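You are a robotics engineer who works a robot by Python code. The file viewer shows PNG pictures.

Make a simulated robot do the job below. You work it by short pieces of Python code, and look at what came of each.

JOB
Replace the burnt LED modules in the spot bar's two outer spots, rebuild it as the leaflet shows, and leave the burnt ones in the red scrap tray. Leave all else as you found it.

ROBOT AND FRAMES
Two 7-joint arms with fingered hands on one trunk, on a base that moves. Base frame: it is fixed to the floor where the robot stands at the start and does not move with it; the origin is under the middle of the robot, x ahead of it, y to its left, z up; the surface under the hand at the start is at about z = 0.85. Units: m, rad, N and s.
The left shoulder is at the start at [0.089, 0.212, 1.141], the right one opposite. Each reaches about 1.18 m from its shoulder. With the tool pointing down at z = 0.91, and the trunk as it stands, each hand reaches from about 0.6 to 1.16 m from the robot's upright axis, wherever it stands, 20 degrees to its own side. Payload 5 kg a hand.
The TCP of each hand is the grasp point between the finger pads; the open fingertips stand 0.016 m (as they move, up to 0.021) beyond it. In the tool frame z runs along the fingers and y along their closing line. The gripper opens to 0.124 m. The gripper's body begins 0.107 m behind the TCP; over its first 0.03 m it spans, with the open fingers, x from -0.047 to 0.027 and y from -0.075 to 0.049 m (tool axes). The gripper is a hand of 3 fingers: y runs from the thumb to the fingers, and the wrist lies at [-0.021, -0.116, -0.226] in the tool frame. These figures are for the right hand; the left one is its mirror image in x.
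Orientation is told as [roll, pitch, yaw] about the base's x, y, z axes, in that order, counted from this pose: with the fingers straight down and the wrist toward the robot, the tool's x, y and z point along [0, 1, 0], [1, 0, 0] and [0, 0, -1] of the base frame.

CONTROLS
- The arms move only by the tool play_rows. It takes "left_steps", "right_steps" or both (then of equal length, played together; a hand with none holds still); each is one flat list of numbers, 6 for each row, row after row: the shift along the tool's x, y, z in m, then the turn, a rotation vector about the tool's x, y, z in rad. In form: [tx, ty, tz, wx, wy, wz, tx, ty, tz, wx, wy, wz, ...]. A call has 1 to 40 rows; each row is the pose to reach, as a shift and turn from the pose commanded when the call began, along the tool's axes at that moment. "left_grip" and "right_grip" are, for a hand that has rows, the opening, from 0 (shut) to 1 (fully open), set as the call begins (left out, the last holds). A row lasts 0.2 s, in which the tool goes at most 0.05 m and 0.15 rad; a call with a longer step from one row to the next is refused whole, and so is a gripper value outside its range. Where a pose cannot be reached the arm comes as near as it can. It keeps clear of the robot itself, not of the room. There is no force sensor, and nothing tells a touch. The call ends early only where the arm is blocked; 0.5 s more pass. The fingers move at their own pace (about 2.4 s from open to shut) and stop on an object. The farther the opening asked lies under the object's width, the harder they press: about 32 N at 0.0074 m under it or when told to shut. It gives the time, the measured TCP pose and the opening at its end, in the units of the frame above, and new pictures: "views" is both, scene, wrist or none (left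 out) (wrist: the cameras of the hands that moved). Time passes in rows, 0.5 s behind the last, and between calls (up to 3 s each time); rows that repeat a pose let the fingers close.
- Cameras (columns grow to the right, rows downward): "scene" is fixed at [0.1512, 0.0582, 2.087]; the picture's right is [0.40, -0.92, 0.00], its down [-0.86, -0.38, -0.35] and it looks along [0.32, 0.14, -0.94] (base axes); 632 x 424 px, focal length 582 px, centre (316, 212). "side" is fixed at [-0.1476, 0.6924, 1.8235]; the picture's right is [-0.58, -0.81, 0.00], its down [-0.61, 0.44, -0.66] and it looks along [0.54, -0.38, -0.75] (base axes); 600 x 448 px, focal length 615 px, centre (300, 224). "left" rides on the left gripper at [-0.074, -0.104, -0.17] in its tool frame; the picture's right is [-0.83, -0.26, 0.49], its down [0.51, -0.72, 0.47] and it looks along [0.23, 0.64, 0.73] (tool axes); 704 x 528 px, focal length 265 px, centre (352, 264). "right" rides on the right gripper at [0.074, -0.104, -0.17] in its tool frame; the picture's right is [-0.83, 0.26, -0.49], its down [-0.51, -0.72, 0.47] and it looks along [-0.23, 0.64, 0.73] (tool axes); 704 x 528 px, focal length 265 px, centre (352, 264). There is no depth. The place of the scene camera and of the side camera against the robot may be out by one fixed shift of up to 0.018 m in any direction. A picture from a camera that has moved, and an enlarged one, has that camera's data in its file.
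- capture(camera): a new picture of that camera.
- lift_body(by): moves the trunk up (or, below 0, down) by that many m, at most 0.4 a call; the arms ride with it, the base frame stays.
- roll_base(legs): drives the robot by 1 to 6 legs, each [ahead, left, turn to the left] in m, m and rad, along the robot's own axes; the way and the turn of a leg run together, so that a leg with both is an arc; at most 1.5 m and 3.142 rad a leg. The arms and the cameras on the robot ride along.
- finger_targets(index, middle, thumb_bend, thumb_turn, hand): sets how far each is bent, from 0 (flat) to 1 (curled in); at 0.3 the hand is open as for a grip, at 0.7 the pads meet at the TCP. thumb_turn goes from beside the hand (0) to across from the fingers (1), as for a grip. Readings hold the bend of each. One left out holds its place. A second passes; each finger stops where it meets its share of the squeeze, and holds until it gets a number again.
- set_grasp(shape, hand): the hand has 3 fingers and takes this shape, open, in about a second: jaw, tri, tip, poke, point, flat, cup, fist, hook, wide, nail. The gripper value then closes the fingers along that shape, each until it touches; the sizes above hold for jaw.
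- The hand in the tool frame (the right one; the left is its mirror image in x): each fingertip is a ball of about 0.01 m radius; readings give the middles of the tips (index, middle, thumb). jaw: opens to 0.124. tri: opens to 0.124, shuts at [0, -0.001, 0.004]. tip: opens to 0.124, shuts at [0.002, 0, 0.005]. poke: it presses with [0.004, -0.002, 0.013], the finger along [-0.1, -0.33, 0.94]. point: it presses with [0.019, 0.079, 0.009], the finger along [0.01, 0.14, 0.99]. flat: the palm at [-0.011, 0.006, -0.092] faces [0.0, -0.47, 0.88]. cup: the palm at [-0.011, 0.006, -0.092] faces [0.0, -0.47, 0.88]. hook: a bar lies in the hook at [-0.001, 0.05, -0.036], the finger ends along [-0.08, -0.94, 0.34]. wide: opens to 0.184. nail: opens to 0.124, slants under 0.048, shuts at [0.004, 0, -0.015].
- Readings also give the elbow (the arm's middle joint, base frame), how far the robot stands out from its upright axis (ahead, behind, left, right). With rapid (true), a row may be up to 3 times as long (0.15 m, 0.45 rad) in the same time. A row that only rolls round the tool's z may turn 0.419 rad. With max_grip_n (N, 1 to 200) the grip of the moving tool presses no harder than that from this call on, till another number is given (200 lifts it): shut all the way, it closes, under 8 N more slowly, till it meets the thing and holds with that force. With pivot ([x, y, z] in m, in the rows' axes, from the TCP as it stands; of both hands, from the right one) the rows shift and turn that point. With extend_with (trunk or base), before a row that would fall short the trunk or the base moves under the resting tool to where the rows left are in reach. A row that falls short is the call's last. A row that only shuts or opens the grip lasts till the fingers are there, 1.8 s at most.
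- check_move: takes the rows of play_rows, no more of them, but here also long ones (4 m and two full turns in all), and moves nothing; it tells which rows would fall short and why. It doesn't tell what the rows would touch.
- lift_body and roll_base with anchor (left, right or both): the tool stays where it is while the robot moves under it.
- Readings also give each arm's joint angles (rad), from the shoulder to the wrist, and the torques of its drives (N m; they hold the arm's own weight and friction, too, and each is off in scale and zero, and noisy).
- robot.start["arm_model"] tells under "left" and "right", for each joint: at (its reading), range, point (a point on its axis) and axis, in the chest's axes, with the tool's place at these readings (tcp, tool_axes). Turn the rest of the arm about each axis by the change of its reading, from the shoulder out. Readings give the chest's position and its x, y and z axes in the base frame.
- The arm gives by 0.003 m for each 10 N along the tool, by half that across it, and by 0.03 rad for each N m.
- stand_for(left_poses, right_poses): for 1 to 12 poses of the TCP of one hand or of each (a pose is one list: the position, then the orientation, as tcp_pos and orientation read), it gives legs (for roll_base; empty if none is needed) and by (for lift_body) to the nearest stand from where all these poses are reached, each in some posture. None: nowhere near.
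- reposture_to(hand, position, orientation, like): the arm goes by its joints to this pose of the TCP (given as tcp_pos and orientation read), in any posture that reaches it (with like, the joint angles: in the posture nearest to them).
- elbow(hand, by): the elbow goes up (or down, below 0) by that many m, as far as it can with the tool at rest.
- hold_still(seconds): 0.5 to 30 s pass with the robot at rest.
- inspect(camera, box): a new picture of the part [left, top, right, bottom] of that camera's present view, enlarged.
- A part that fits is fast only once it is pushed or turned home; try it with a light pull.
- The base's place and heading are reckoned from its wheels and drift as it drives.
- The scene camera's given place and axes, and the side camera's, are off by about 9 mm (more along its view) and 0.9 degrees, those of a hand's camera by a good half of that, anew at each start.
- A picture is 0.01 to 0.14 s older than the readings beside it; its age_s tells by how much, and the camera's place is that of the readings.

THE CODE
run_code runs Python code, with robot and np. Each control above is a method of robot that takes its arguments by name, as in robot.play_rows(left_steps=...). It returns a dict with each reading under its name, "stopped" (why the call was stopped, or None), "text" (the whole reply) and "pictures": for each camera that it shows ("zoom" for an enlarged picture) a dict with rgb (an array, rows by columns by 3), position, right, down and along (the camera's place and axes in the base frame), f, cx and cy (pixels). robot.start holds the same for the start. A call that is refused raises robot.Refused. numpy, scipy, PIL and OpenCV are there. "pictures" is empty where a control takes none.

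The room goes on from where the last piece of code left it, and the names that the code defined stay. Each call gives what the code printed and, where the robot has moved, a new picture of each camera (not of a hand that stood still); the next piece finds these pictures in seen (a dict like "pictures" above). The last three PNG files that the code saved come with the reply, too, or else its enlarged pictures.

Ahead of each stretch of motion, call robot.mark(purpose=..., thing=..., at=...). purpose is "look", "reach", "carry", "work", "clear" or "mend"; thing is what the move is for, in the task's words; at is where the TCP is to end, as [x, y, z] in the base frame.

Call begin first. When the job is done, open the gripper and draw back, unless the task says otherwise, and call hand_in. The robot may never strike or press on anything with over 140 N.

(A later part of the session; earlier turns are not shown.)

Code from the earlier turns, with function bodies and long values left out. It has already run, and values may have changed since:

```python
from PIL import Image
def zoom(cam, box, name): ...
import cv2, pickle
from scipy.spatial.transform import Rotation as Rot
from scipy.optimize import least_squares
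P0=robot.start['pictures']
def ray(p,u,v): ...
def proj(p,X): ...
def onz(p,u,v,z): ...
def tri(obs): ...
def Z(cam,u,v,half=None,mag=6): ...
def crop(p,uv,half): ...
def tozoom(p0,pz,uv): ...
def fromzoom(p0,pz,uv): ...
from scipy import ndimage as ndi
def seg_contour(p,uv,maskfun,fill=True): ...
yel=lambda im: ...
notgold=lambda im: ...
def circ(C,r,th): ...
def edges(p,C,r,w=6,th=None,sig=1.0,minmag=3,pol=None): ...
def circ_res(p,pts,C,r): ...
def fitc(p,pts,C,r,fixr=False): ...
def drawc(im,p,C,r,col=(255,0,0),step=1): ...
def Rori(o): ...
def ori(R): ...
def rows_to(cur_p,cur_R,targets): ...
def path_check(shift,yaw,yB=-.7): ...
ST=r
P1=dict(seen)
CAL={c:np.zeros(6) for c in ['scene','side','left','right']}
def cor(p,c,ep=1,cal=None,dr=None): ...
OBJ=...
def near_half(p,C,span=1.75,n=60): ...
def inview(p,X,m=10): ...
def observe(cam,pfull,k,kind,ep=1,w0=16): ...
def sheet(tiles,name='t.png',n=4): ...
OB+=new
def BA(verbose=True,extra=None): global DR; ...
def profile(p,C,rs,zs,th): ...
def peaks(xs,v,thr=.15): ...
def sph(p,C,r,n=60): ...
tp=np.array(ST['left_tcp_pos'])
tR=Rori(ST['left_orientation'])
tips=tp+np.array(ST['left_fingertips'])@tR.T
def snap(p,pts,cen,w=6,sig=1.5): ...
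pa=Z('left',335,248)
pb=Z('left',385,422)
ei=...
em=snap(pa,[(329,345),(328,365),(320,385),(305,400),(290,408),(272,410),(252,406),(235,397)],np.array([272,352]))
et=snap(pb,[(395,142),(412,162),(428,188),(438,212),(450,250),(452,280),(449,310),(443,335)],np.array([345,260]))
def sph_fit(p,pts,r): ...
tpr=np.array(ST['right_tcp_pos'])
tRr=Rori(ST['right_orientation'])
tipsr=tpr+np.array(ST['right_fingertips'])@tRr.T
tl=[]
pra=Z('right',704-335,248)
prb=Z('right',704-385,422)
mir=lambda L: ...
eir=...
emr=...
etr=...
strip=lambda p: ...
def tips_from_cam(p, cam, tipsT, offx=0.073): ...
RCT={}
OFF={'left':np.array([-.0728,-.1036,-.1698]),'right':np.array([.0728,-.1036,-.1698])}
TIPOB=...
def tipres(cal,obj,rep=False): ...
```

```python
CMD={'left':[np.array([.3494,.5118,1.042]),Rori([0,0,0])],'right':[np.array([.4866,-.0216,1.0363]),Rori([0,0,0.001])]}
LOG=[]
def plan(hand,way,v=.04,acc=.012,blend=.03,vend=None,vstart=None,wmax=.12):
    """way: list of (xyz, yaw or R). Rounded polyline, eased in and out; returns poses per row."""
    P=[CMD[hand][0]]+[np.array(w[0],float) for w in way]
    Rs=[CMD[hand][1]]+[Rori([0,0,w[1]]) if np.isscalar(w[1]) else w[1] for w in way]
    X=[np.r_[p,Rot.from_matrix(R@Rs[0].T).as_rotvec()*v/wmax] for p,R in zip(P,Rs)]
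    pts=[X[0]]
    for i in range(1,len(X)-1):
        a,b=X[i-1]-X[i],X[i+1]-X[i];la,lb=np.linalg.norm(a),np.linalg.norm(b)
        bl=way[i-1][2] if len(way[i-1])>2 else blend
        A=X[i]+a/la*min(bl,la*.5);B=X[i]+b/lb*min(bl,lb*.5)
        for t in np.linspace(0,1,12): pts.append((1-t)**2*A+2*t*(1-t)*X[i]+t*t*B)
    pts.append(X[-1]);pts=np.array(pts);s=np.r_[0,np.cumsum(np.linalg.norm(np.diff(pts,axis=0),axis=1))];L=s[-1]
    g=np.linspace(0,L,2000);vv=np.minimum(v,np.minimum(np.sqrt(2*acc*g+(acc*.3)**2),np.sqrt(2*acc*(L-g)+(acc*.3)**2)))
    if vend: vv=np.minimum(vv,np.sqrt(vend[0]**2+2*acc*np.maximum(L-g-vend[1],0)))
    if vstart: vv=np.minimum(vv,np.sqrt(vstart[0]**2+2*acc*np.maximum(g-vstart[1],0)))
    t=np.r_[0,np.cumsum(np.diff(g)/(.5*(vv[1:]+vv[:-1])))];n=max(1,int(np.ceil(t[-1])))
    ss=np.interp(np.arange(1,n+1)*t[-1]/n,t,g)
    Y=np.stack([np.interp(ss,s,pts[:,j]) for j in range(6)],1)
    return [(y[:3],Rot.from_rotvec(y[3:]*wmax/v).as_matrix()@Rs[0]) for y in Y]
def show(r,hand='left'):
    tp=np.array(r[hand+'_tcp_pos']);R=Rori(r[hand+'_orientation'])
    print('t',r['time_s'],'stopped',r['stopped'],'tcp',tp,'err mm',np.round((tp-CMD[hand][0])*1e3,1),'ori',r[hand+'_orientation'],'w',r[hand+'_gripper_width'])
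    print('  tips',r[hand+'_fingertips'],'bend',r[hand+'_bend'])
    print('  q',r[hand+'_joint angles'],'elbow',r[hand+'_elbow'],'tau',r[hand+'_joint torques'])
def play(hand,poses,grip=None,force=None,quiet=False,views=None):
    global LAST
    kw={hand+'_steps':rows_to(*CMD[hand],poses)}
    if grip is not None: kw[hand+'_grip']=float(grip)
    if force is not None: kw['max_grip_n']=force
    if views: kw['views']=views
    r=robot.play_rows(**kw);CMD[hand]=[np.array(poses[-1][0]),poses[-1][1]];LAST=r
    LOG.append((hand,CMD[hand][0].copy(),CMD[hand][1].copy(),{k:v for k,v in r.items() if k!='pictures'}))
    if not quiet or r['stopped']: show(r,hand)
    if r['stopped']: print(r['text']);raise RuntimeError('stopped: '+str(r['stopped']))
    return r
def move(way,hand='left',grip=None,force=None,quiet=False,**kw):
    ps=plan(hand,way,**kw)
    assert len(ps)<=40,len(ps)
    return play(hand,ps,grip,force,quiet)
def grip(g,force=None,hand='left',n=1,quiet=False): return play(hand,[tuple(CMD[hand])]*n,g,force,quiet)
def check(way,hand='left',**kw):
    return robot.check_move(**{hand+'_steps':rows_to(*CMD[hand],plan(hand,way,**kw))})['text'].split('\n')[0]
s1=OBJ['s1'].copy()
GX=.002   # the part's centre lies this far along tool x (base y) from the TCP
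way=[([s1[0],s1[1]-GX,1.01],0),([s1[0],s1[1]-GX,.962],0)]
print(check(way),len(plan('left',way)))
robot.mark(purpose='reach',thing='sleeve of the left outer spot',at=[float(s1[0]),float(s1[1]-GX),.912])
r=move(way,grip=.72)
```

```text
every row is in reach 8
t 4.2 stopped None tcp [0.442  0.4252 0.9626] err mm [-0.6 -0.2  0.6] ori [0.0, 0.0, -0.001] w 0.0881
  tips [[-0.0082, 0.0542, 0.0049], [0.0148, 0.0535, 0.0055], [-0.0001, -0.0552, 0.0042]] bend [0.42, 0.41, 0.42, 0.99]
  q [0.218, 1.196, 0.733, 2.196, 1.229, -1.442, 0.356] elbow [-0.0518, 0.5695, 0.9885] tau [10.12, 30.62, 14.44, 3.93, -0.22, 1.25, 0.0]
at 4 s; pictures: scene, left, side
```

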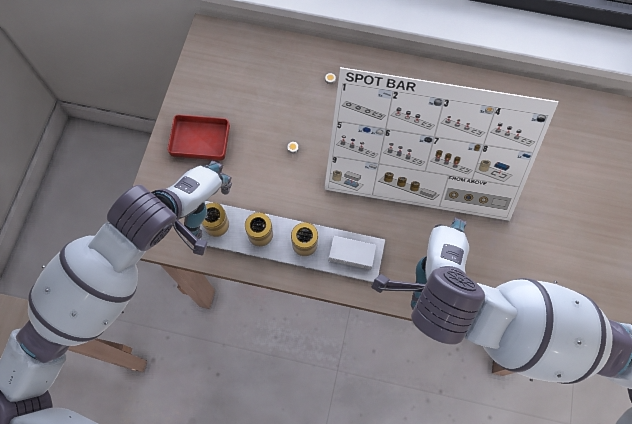

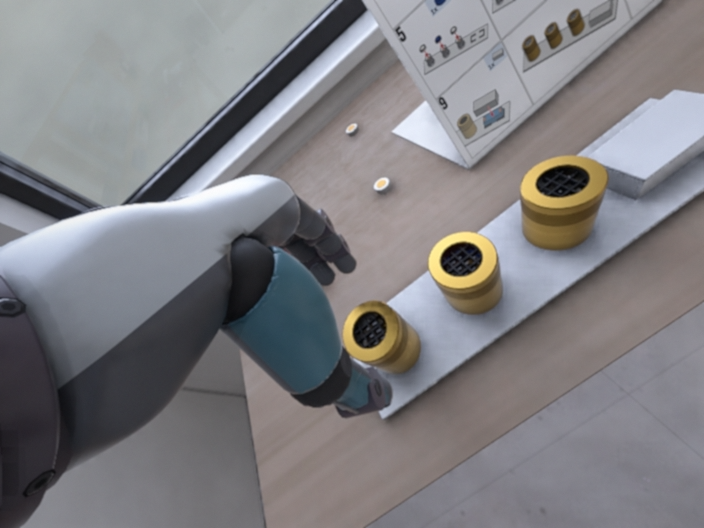

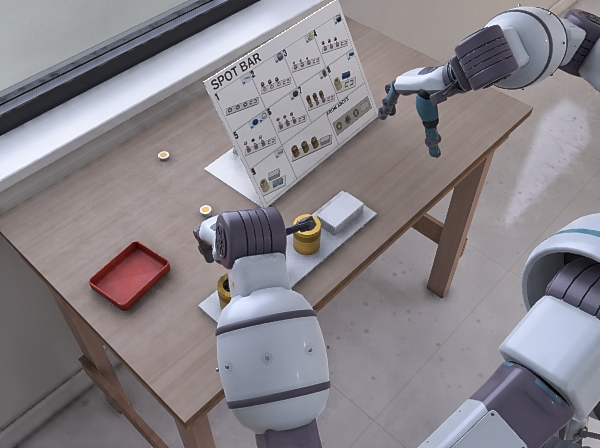

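```python
P2=dict(seen)
print(P2['left']['position']-CMD['left'][0])
new=[observe('left',P2['left'],k,'y' if k[0]=='l' else 'in',w0=20) for k in OBJ]
new=[o for o in new if o];sheet([o['tile'] for o in new],n=5)
OB+=new
BA(extra=tipres)
```

```text
[-0.1042 -0.0723  0.17  ]
left ledA [0.6829 0.3533 0.8655] 90 0.25
left ledB [0.8893 0.3472 0.8655] 90 0.25
left s1 [0.4423 0.4275 0.9269] 90 0.22
left s2 [0.4612 0.3299 0.9269] 90 0.02
left s3 [0.48   0.2326 0.9268] 90 0.2
scene 0 ledA 0.1; side 0 ledA 0.13; left 0 ledA 0.19; right 0 ledA 0.2; scene 0 ledB 0.12; side 0 ledB 0.16; left 0 ledB 0.21; scene 0 s1 0.05; side 0 s1 0.12; left 0 s1 0.24; scene 0 s2 0.08; side 0 s2 0.12; scene 0 s3 0.11; side 0 s3 0.1; right 0 s3 0.86; left 1 ledA 0.21; left 1 ledB 0.23; left 1 s1 0.15; left 1 s2 0.19; left 1 s3 0.17; right 1 ledA 0.29; right 1 s3 0.39; left 1 ledA 0.23; left 1 ledB 0.25; left 1 s1 0.2; left 1 s2 0.07; left 1 s3 0.16; 
cost 59.375250226353614
scene [-0.0104  0.0074  0.0123 -0.0021  0.006  -0.0007] [0.0028 0.0025 0.0019 0.002  0.0023 0.0015]
side [-0.0064 -0.0049 -0.0243 -0.0056  0.0022 -0.0012] [0.0022 0.0015 0.0019 0.0012 0.0018 0.0013]
left [-0.003  -0.0008 -0.001  -0.0091 -0.0018 -0.0066] [0.0005 0.0005 0.0015 0.0011 0.0013 0.0012]
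right [-0.0053 -0.0035  0.0013 -0.0118 -0.0064  0.0072] [0.0007 0.0005 0.0015 0.0015 0.0025 0.0018]
drift [0.0003 0.0007 0.0011] {'y': np.float64(0.00798587727342383), 'in': np.float64(0.017252504623266846)}
ledA [0.6829 0.3531 0.8655] [0.0017 0.0005 0.0017]
ledB [0.8888 0.347  0.8655] [0.0022 0.0007 0.0017]
s1 [0.4425 0.4274 0.9269] [0.0012 0.0006 0.0016]
s2 [0.4614 0.3298 0.9269] [0.0012 0.0004 0.0016]
s3 [0.4802 0.2323 0.9269] [0.0012 0.0004 0.0016]
at 4 s; pictures: t.png
```

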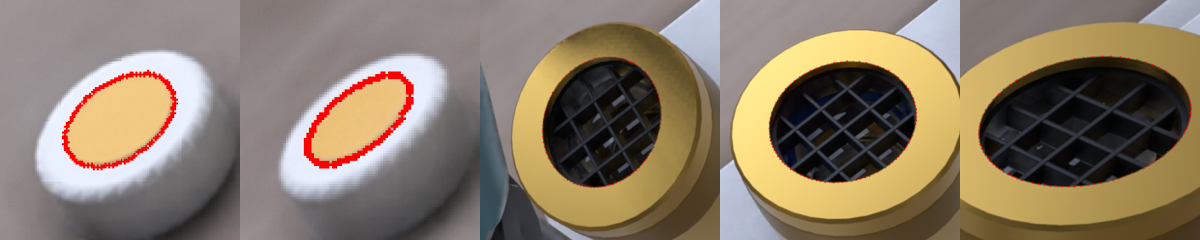

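```python
s1=OBJ['s1'].copy()
r=move([([s1[0],s1[1]-GX,.913],0)],v=.02)
r=grip(0,force=25)
```

```text
t 5.3 stopped None tcp [0.4412 0.4254 0.9126] err mm [-1.3 -0.  -0.4] ori [0.0, 0.0, -0.001] w 0.0887
  tips [[-0.0082, 0.0542, 0.0049], [0.0148, 0.0535, 0.0055], [-0.0001, -0.0553, 0.0041]] bend [0.41, 0.41, 0.41, 0.99]
  q [0.171, 1.147, 0.688, 2.199, 1.159, -1.374, 0.337] elbow [-0.0657, 0.5603, 0.9673] tau [9.04, 29.71, 14.48, 4.89, -0.25, 1.25, 0.01]
t 8.0 stopped None tcp [0.4415 0.4252 0.9123] err mm [-1.  -0.2 -0.7] ori [0.0, -0.001, -0.001] w 0.0464
  tips [[-0.0078, 0.0346, 0.0053], [0.0159, 0.0336, 0.0053], [-0.0009, -0.0325, 0.0027]] bend [0.53, 0.54, 0.55, 1.0]
  q [0.171, 1.145, 0.688, 2.201, 1.159, -1.372, 0.337] elbow [-0.0657, 0.5603, 0.9673] tau [9.58, 29.78, 14.64, 4.92, -0.27, 1.05, -0.01]
at 8 s; pictures: scene, left, side
```

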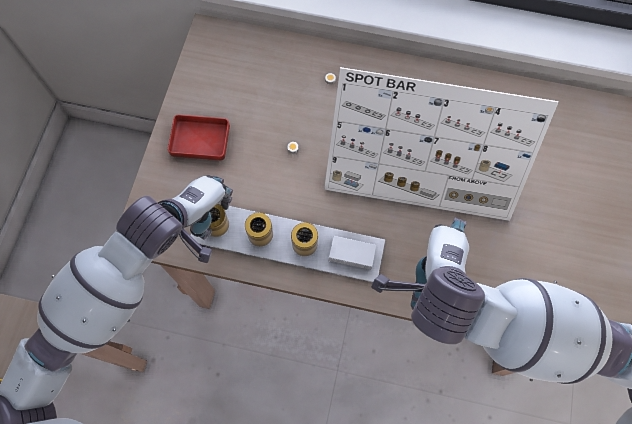

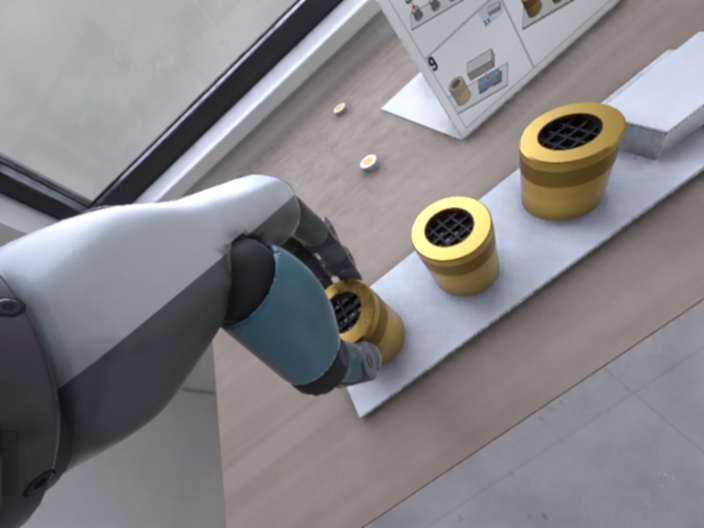

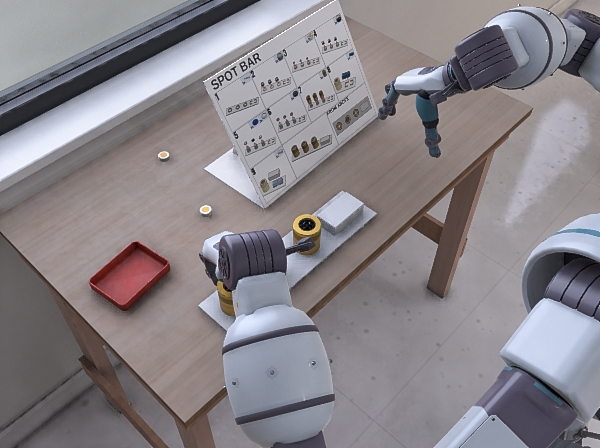

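```python
def circ3(t):
    t=np.array(t)[:,:2];A=2*(t[1:]-t[0]);b=(t[1:]**2).sum(1)-(t[0]**2).sum();c=np.linalg.solve(A,b);return c,np.linalg.norm(t[0]-c)
print(circ3(LAST['left_fingertips']))
P3=dict(seen)
o=[observe('left',P3['left'],k,'in',w0=12) for k in('s2','s3')]
ga=Z('left',365,340,mag=4);sa=Z('side',225,310,mag=6)
robot.mark(purpose='work',thing='sleeve of the left outer spot (pull off)',at=[float(s1[0]),float(s1[1]-GX),1.0])
G1=CMD['left'][0].copy()
r=move([(G1+[0,0,.008],0)],v=.003)
pf=robot.capture(camera='left')['pictures']['left']
o=[observe('left',pf,k,'in',w0=12) for k in('s2','s3')]
gb=Z('left',365,340,mag=4);sb=Z('side',225,310,mag=6)
Image.fromarray(np.hstack([ga['rgb'],gb['rgb']])).save('a.png');Image.fromarray(np.hstack([sa['rgb'],sb['rgb']])).save('b.png')
```

```text
(array([0.0027, 0.0018]), np.float64(0.03446061485800713))
left s2 [0.4606 0.3279 0.9269] 90 0.2
left s3 [0.4794 0.2304 0.9269] 90 0.2
t 9.0 stopped None tcp [0.4416 0.4246 0.9147] err mm [-0.9 -0.8 -6.3] ori [-0.002, 0.002, -0.002] w 0.0446
  tips [[-0.0078, 0.0346, 0.0053], [0.0159, 0.0336, 0.0053], [-0.0005, -0.032, 0.0045]] bend [0.53, 0.54, 0.57, 1.0]
  q [0.173, 1.147, 0.693, 2.203, 1.166, -1.381, 0.337] elbow [-0.0654, 0.5576, 0.9688] tau [15.74, 34.81, 21.26, 6.29, -0.64, 2.55, 0.2]
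left s2 [0.4616 0.3291 0.9269] 90 0.53
left s3 [0.4804 0.2315 0.9269] 90 0.27
at 9 s; pictures: scene, side, a.png, b.png
```

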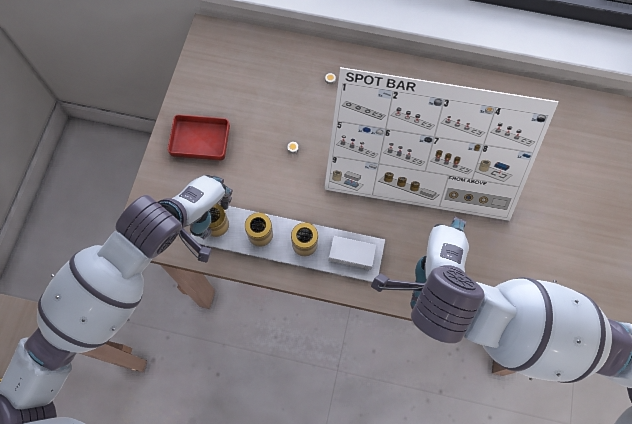

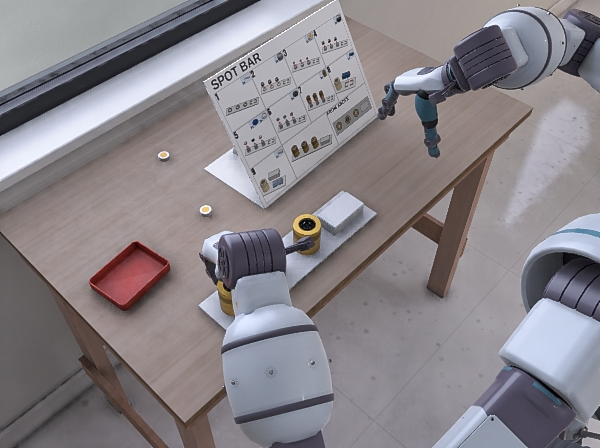

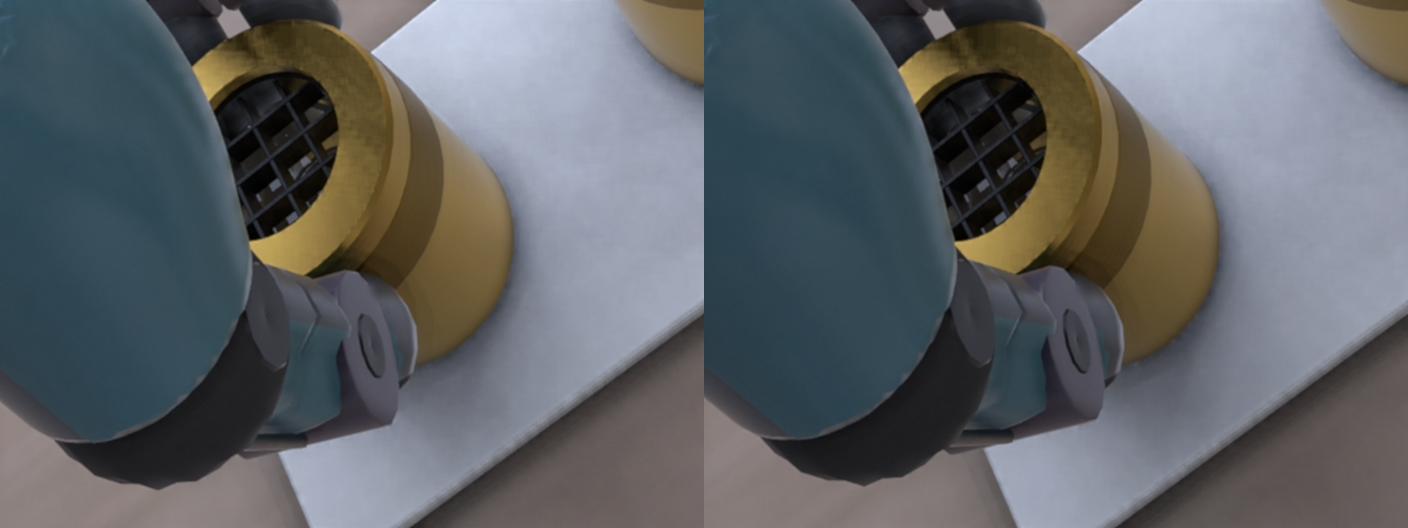

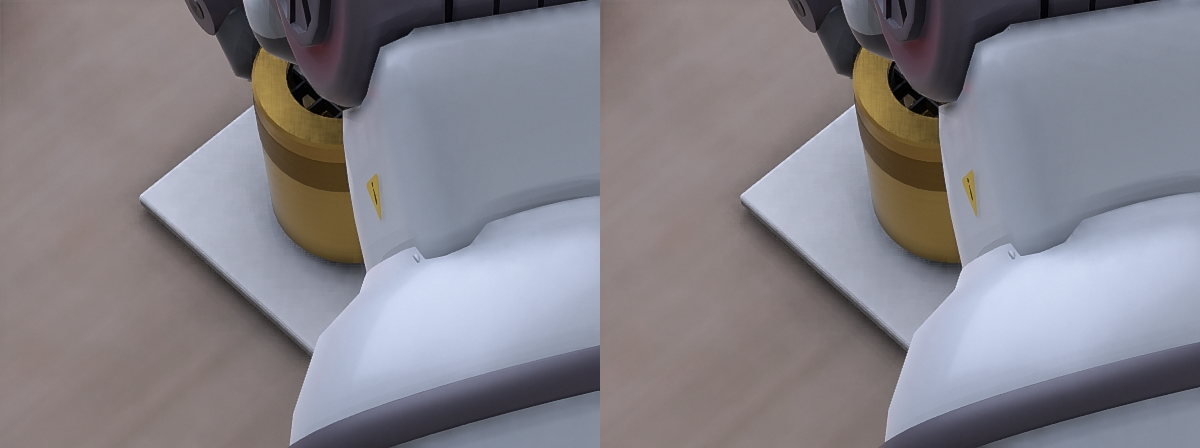

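```python
AM=robot.start['arm_model']
def FK(r,hand='left',q=None):
    m=AM[hand];q=np.array(r[hand+'_joint angles'] if q is None else q);dq=q-np.array(m['at'])
    R=np.eye(3);t=np.zeros(3);ax=[];pt=[]
    for a,p,d in zip(m['axis'],m['point'],dq):
        a=np.array(a);p=np.array(p);ax.append(R@a);pt.append(R@p+t)
        Ri=Rot.from_rotvec(a/np.linalg.norm(a)*d).as_matrix();t=t+R@(p-Ri@p);R=R@Ri
    Cx=np.array(r['chest axes']).T;c=np.array(r['chest position'])
    tcp=Cx@(R@np.array(m['tcp'])+t)+c
    ax=np.array(ax)@Cx.T;pt=np.array(pt)@Cx.T+c
    J=np.vstack([np.cross(ax,tcp-pt).T,ax.T]);return tcp,J,pt
def force(r,r0,hand='left'):
    _,J,_=FK(r,hand);d=np.array(r[hand+'_joint torques'])-np.array(r0[hand+'_joint torques'])
    w=np.array([1,1,1,1.5,4,4,6.])
    F=np.linalg.lstsq(J[:3].T*w[:,None],d*w,rcond=None)[0];return F
print('force applied by the hand',force(LOG[-1][3],LOG[-2][3]), FK(LOG[-1][3])[0])
Pn=dict(seen)
for cam,ks in(('scene',['s2','s3']),('side',['s3'])):
    for k in ks:
        o=observe(cam,Pn[cam],k,'in',w0=8);print('   moved mm',(o['C']-OBJ[k])*1e3)
def shift_between(a,b,box):
    l,t,r_,b_=box;A=cv2.cvtColor(a['rgb'],cv2.COLOR_RGB2GRAY).astype(np.float32);B=cv2.cvtColor(b['rgb'],cv2.COLOR_RGB2GRAY).astype(np.float32)
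    M=np.array([[1,0,l],[0,1,t]],np.float32)
    cc,M=cv2.findTransformECC(A[t:b_,l:r_].copy(),B,M,cv2.MOTION_TRANSLATION,(3,100,1e-6),None,3);return M[:,2]-[l,t],cc
print('plate corner px (6x)',shift_between(sa,sb,(120,150,200,240)))
print('sleeve px (6x)',shift_between(sa,sb,(250,120,335,200)))
Image.fromarray(cv2.resize(np.hstack([sa['rgb'][130:330,120:320],sb['rgb'][130:330,120:320]]),None,fx=3,fy=3,interpolation=cv2.INTER_CUBIC)).save('a.png')
```

```text
force applied by the hand [-0.2481  0.5654 14.1708] [0.4423 0.4253 0.9154]
scene s2 [0.4612 0.3297 0.9269] 90 0.02
   moved mm [-0.2035 -0.0598  0.    ]
scene s3 [0.4801 0.2321 0.9269] 90 0.01
   moved mm [-0.1156 -0.1224  0.    ]
side s3 [0.4803 0.232  0.9269] 90 0.05
   moved mm [ 0.0153 -0.2971  0.    ]
plate corner px (6x) (array([ 0.6947, -0.194 ]), 0.9989183671740705)
sleeve px (6x) (array([ 0.7961, -0.684 ]), 0.9983046395776759)
at 9 s; pictures: a.png
```

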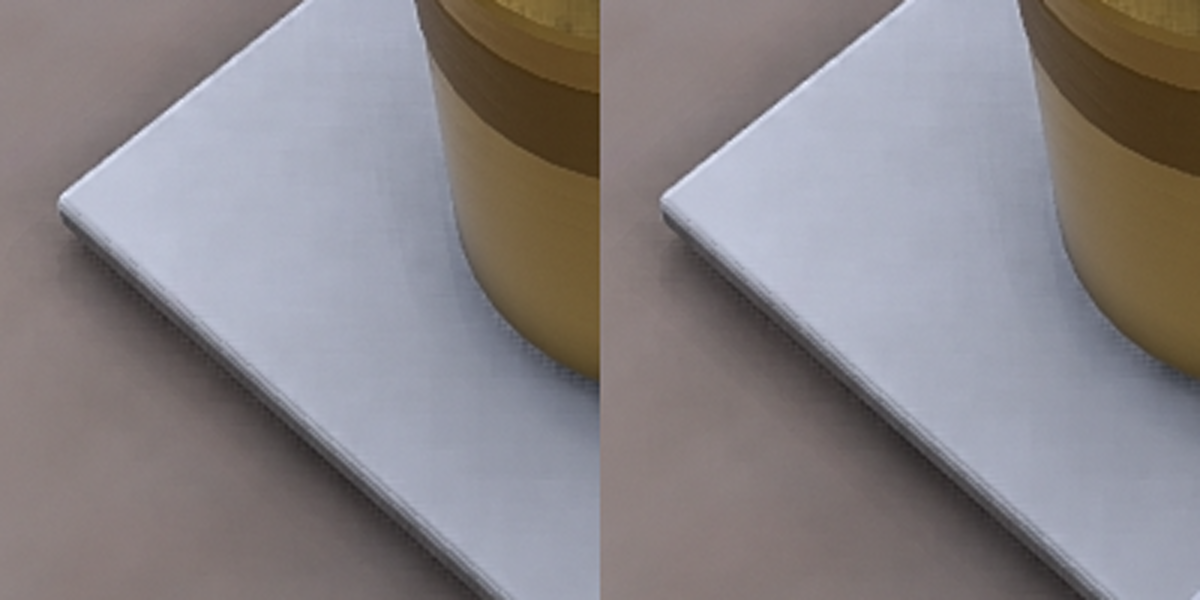

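```python
RG=LOG[-2][3]
r=move([(G1+[0,0,.012],0)],v=.003)
print('force',force(r,RG))
gc=Z('left',365,340,mag=4);sc=Z('side',225,310,mag=6)
print('plate corner px (6x)',shift_between(sa,sc,(120,150,200,240)))
Image.fromarray(np.hstack([gb['rgb'],gc['rgb']])).save('a.png');Image.fromarray(np.hstack([sb['rgb'],sc['rgb']])).save('b.png')
```

```text
t 9.9 stopped None tcp [0.4417 0.4252 0.9188] err mm [-0.8 -0.2 -6.2] ori [-0.002, 0.001, -0.004] w 0.0452
  tips [[-0.0078, 0.0346, 0.0053], [0.0153, 0.034, 0.005], [-0.0009, -0.0326, 0.0042]] bend [0.53, 0.54, 0.57, 1.0]
  q [0.176, 1.152, 0.696, 2.201, 1.173, -1.384, 0.337] elbow [-0.0643, 0.5579, 0.9715] tau [15.14, 34.0, 21.88, 4.97, -1.24, 2.37, 0.08]
force [ 0.2632  3.0554 13.1639]
plate corner px (6x) (array([-2.026 , -8.6591]), 0.9897062640779373)
at 10 s; pictures: scene, left, side, a.png, b.png
```

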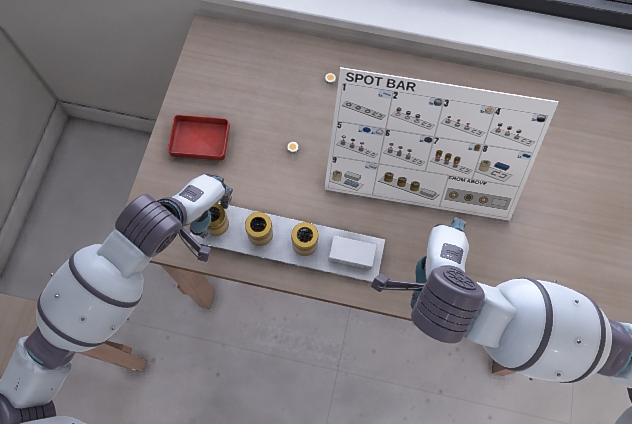

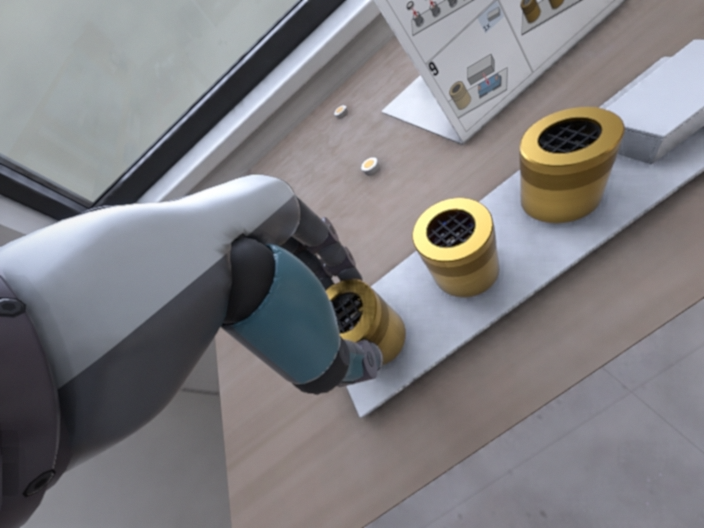

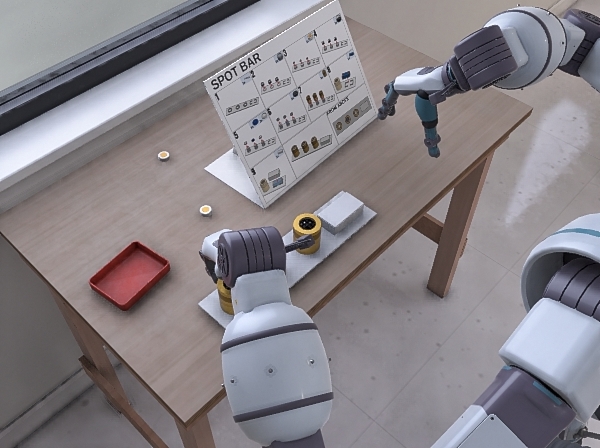

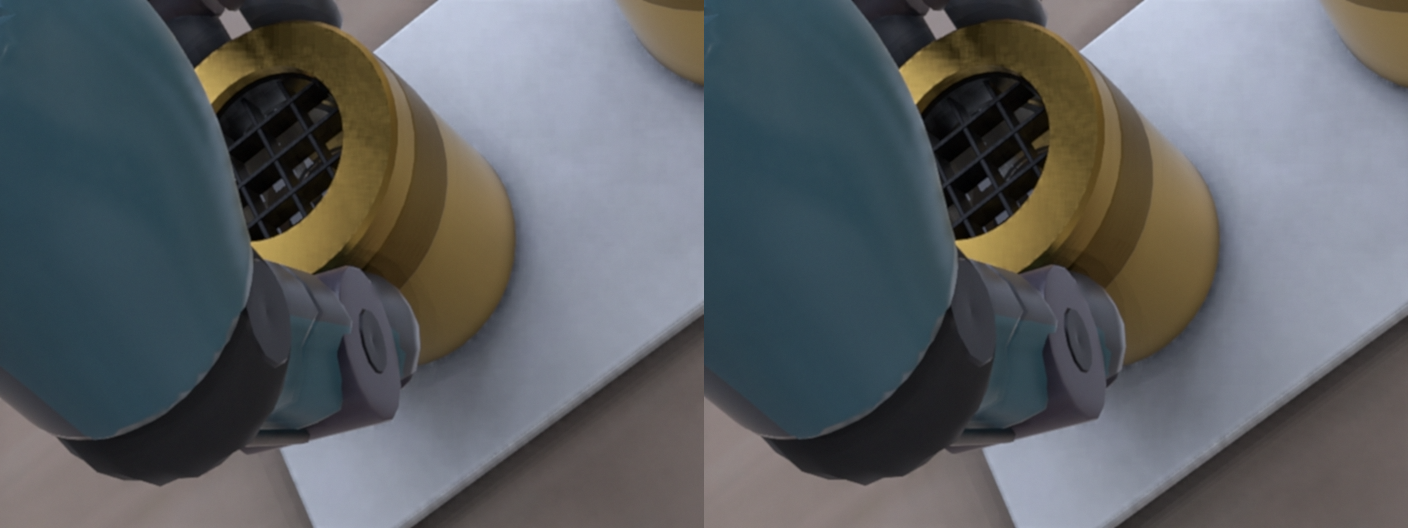

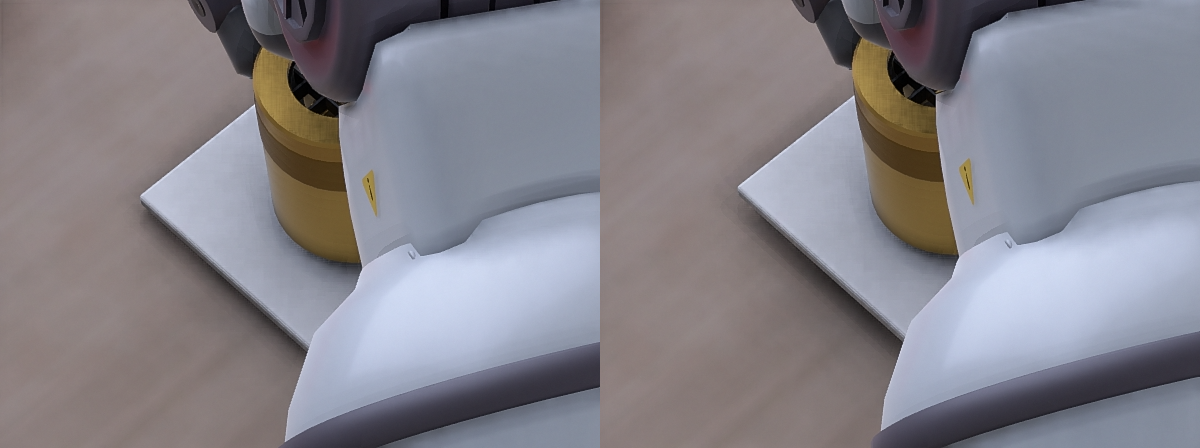

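```python
r=move([(G1+[0,0,.001],0)],v=.003)
print('force',force(r,RG))
sd=Z('side',225,310,mag=6);print('plate corner px (6x)',shift_between(sa,sd,(120,150,200,240)))
p=Z('right',368,178,mag=6);Image.fromarray(p['rgb']).save('a.png')
p=Z('scene',452,155,mag=10);Image.fromarray(p['rgb']).save('b.png')
p=Z('right',350,75,mag=5);Image.fromarray(p['rgb']).save('c.png')
```

```text
t 11.0 stopped None tcp [0.4426 0.4264 0.9148] err mm [0.1 1.  0.8] ori [0.001, -0.001, -0.002] w 0.0452
  tips [[-0.0078, 0.0346, 0.0053], [0.0161, 0.0342, 0.0047], [0.0, -0.0312, 0.0038]] bend [0.53, 0.54, 0.57, 1.0]
  q [0.173, 1.143, 0.689, 2.199, 1.159, -1.374, 0.333] elbow [-0.0646, 0.5554, 0.9682] tau [9.25, 30.6, 14.09, 5.17, 0.13, 0.88, 0.12]
force [-1.0052 -1.0973 -0.0401]
plate corner px (6x) (array([-0.7383,  0.1062]), 0.9993100613327561)
at 11 s; pictures: scene, left, side, a.png, b.png, c.png
```

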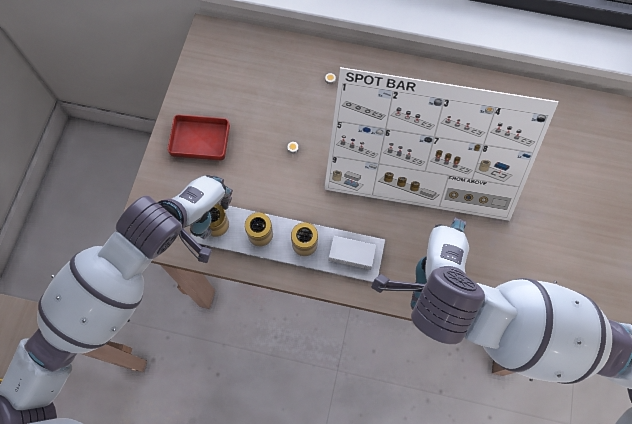

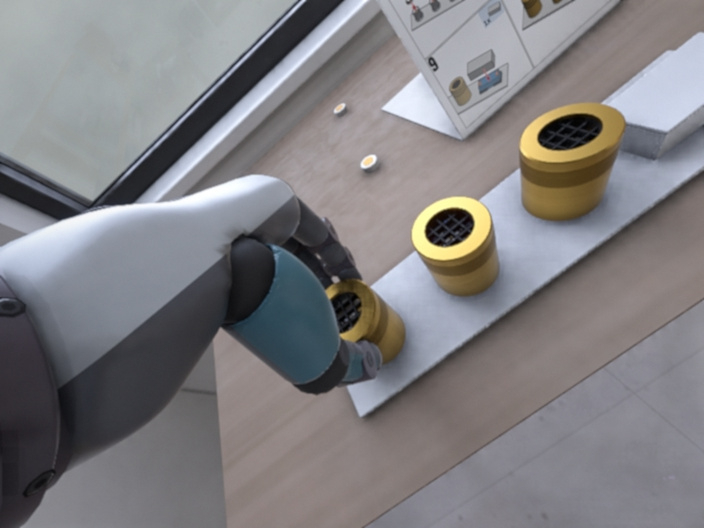

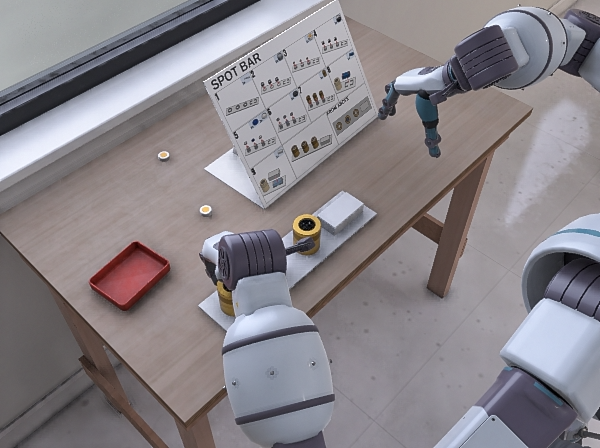

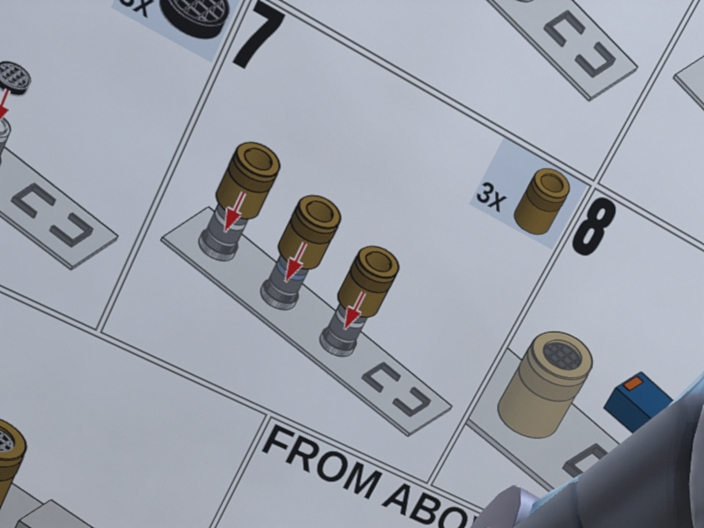

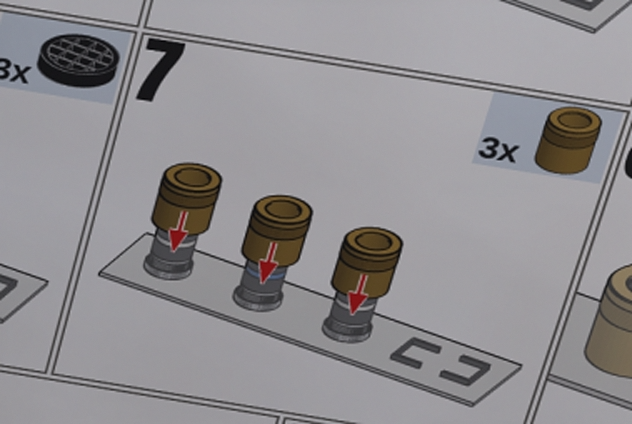

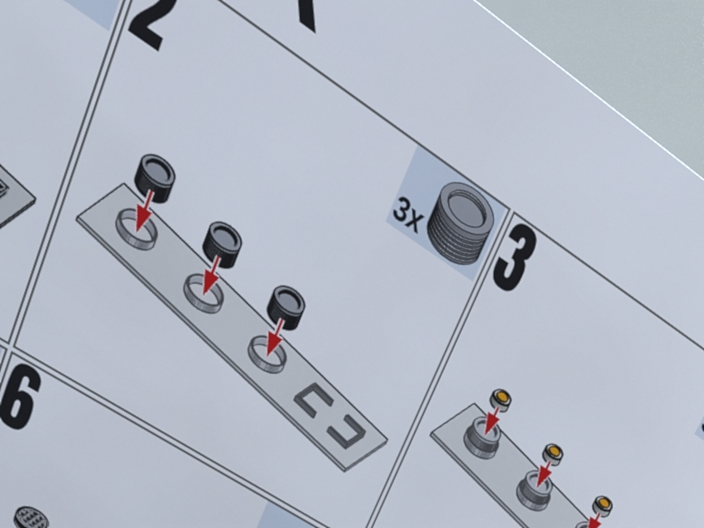

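```python
s3=OBJ['s3'].copy();YR=.85
Rr=Rori([0,0,YR]);H3=s3-Rr@np.array([-.004,.0025,0]);
way=[([H3[0],H3[1]-.02,1.0],YR),([H3[0],H3[1],.952],YR)]
print(check(way,'right'),len(plan('right',way)))
print(check(way+[([H3[0],H3[1],.93],YR)],'right'))
robot.mark(purpose='reach',thing='spot bar (hold it down)',at=[float(H3[0]),float(H3[1]),.935])
r=move(way,'right',grip=0,v=.03)
```

```text
every row is in reach 14
every row is in reach
t 14.4 stopped None tcp [0.4745 0.2324 0.9528] err mm [-1.1 -0.6  0.8] ori [0.0, 0.001, 0.849] w 0.0649
  tips [[0.0083, 0.0643, 0.0058], [-0.0154, 0.0226, 0.0049], [-0.0002, -0.0374, 0.0041]] bend [0.33, 0.62, 0.5, 1.0]
  q [2.087, 0.061, -1.433, 1.819, -2.112, 1.314, -2.211] elbow [0.4577, -0.3046, 1.1139] tau [40.27, 3.39, 18.51, -1.5, -1.36, -1.25, 0.15]
at 14 s; pictures: scene, right, side
```

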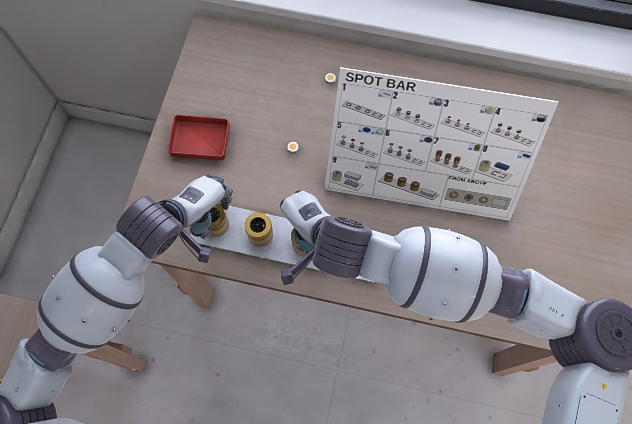

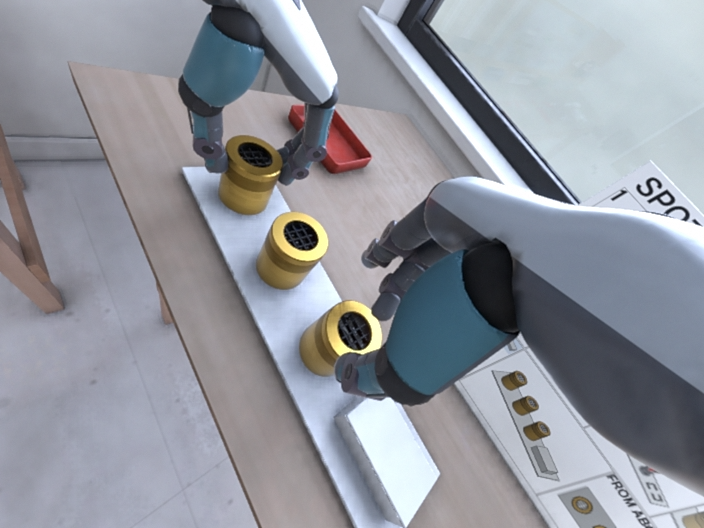

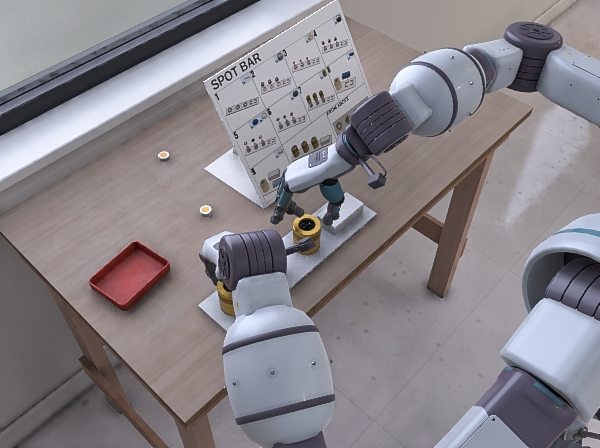

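```python
print(LAST['text'])
r=robot.capture(camera='right');print({k:v for k,v in r.items() if k not in('pictures',)})
p=Z('right',370,310,mag=2.5);Image.fromarray(p['rgb']).save('a.png')
p=Z('side',305,210,mag=5);Image.fromarray(p['rgb']).save('b.png')
```

```text
time_s: 14.4
left_tcp_pos: [0.4423, 0.4263, 0.9147]
left_orientation: [0.001, -0.001, -0.001]
left_gripper_width: 0.0449
left_shape: jaw
left_bend: [0.53, 0.54, 0.57, 1.0]
left_fingertips: [[-0.0088, 0.0352, 0.0047], [0.0161, 0.0342, 0.0047], [0.0, -0.0312, 0.0038]]
left_joint angles: [0.171, 1.143, 0.688, 2.201, 1.159, -1.374, 0.335]
left_joint torques: [7.57, 29.11, 13.29, 5.56, 0.19, 0.67, 0.03]
left_elbow: [-0.0673, 0.5577, 0.9704]
right_tcp_pos: [0.4745, 0.2324, 0.9528]
right_orientation: [0.0, 0.001, 0.849]
right_gripper_width: 0.0649
right_shape: jaw
right_bend: [0.33, 0.62, 0.5, 1.0]
right_fingertips: [[0.0083, 0.0643, 0.0058], [-0.0154, 0.0226, 0.0049], [-0.0002, -0.0374, 0.0041]]
right_joint angles: [2.087, 0.061, -1.433, 1.819, -2.112, 1.314, -2.211]
right_joint torques: [40.27, 3.39, 18.51, -1.5, -1.36, -1.25, 0.15]
right_elbow: [0.4577, -0.3046, 1.1139]
right joints allow a turn about the tool's z of: [2.269, -0.524]
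trunk travel left (down, up): [-0.333, 0.231]
robot x, y, heading: [-0.1113, -0.102, 0.001]
stands out: [0.668, 0.288, 0.743, 0.289]
chest position: [-0.0393, -0.0995, 1.1525]
chest axes: [[0.8349, 0.0004, -0.5504], [-0.0005, 1.0, 0.0], [0.5504, 0.0003, 0.8349]]
{'stopped': None, 'text': 'taken', 'taken': ''}
at 17 s; pictures: a.png, b.png
```

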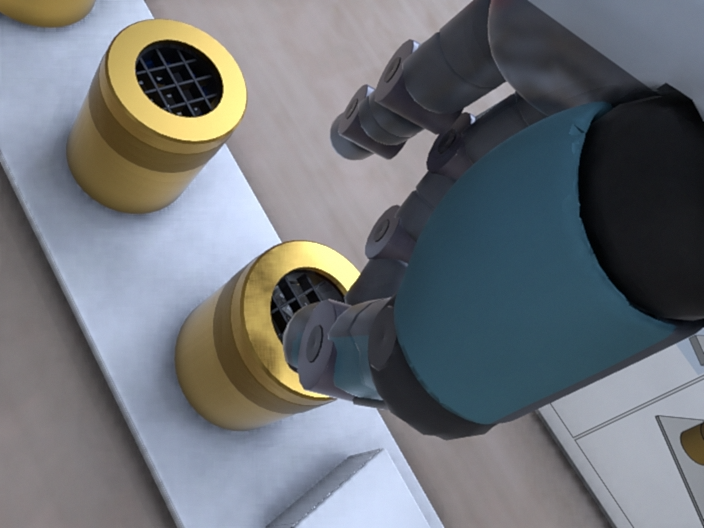

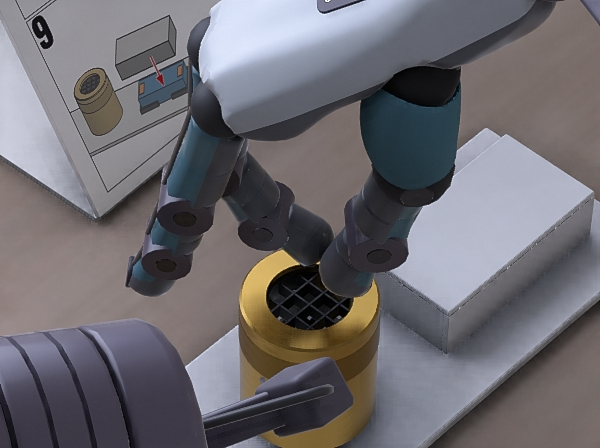

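```python
robot.mark(purpose='mend',thing='right index finger that stayed open',at=[float(H3[0]),float(H3[1]),.952])
r=grip(.15,hand='right')
print(circ3(r['right_fingertips']))
p=Z('side',305,210,mag=5);Image.fromarray(p['rgb']).save('b.png')
```

```text
t 19.3 stopped None tcp [0.4746 0.2323 0.9531] err mm [-1.  -0.7  1.1] ori [0.001, 0.001, 0.849] w 0.017
  tips [[0.0076, 0.0186, 0.005], [-0.0157, 0.0185, 0.0055], [-0.0002, -0.0196, 0.0045]] bend [0.64, 0.64, 0.64, 1.0]
  q [2.087, 0.063, -1.433, 1.819, -2.112, 1.314, -2.211] elbow [0.4577, -0.3046, 1.1139] tau [40.61, 2.84, 18.22, -1.65, -1.23, -1.23, 0.13]
(array([-0.004 ,  0.0011]), np.float64(0.021009070280060736))
at 19 s; pictures: scene, right, side, b.png
```

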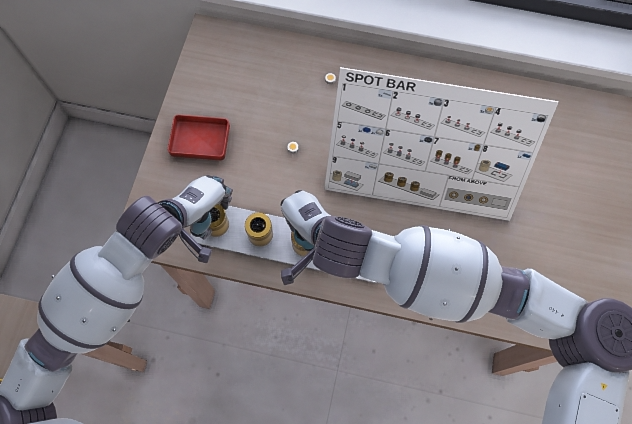

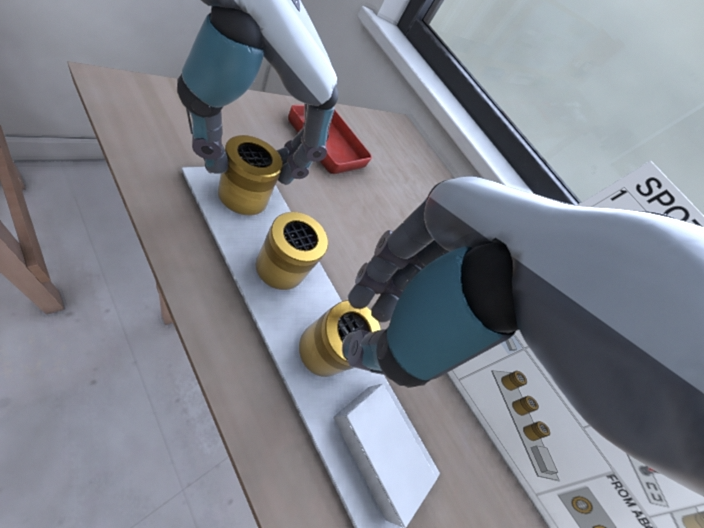

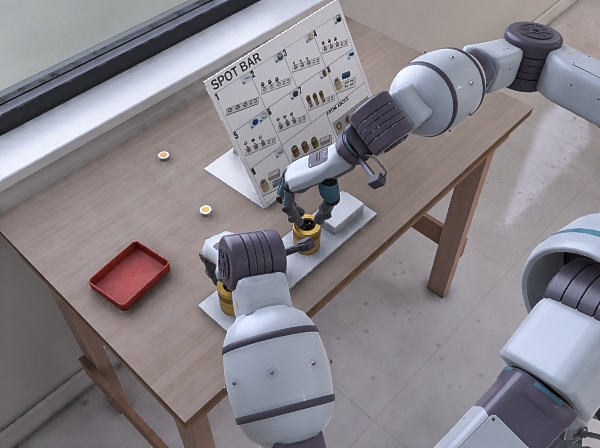

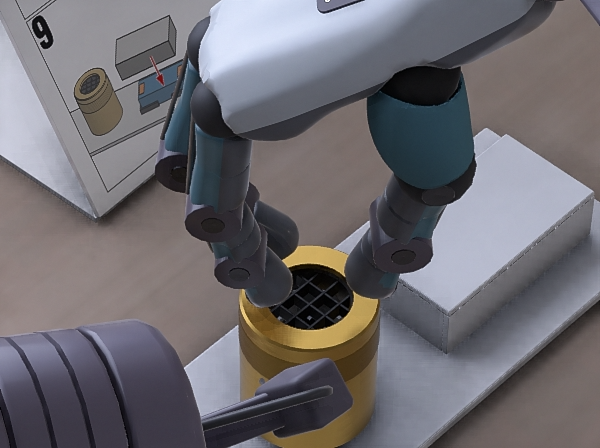

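```python
P4=dict(seen)
new=[observe('right',P4['right'],k,'in',w0=20) for k in('s1','s2')];sheet([o['tile'] for o in new],n=2)
RR0=LOG[-1][3]
robot.mark(purpose='work',thing='spot bar (hold it down)',at=[float(H3[0]),float(H3[1]),.931])
r=move([([H3[0]+.0005,H3[1]+.001,.931],YR)],'right',v=.006)
print('force',force(r,RR0,'right'))
p=Z('side',305,210,mag=5);Image.fromarray(p['rgb']).save('b.png')
```

```text
right s1 [0.4408 0.4246 0.9269] 90 0.29
right s2 [0.4598 0.3272 0.9269] 90 0.25
t 20.6 stopped None tcp [0.4744 0.2328 0.9384] err mm [-1.7 -1.2  7.4] ori [0.003, -0.003, 0.848] w 0.0174
  tips [[0.0077, 0.0177, 0.0061], [-0.0157, 0.0185, 0.0055], [-0.001, -0.0201, 0.0042]] bend [0.64, 0.64, 0.64, 1.0]
  q [2.07, 0.065, -1.449, 1.819, -2.133, 1.299, -2.204] elbow [0.459, -0.3047, 1.1044] tau [33.36, 2.87, 9.44, -2.01, -0.12, -0.05, -0.15]
force [ -0.2178   0.2709 -14.892 ]
at 21 s; pictures: scene, right, side, t.png, b.png
```

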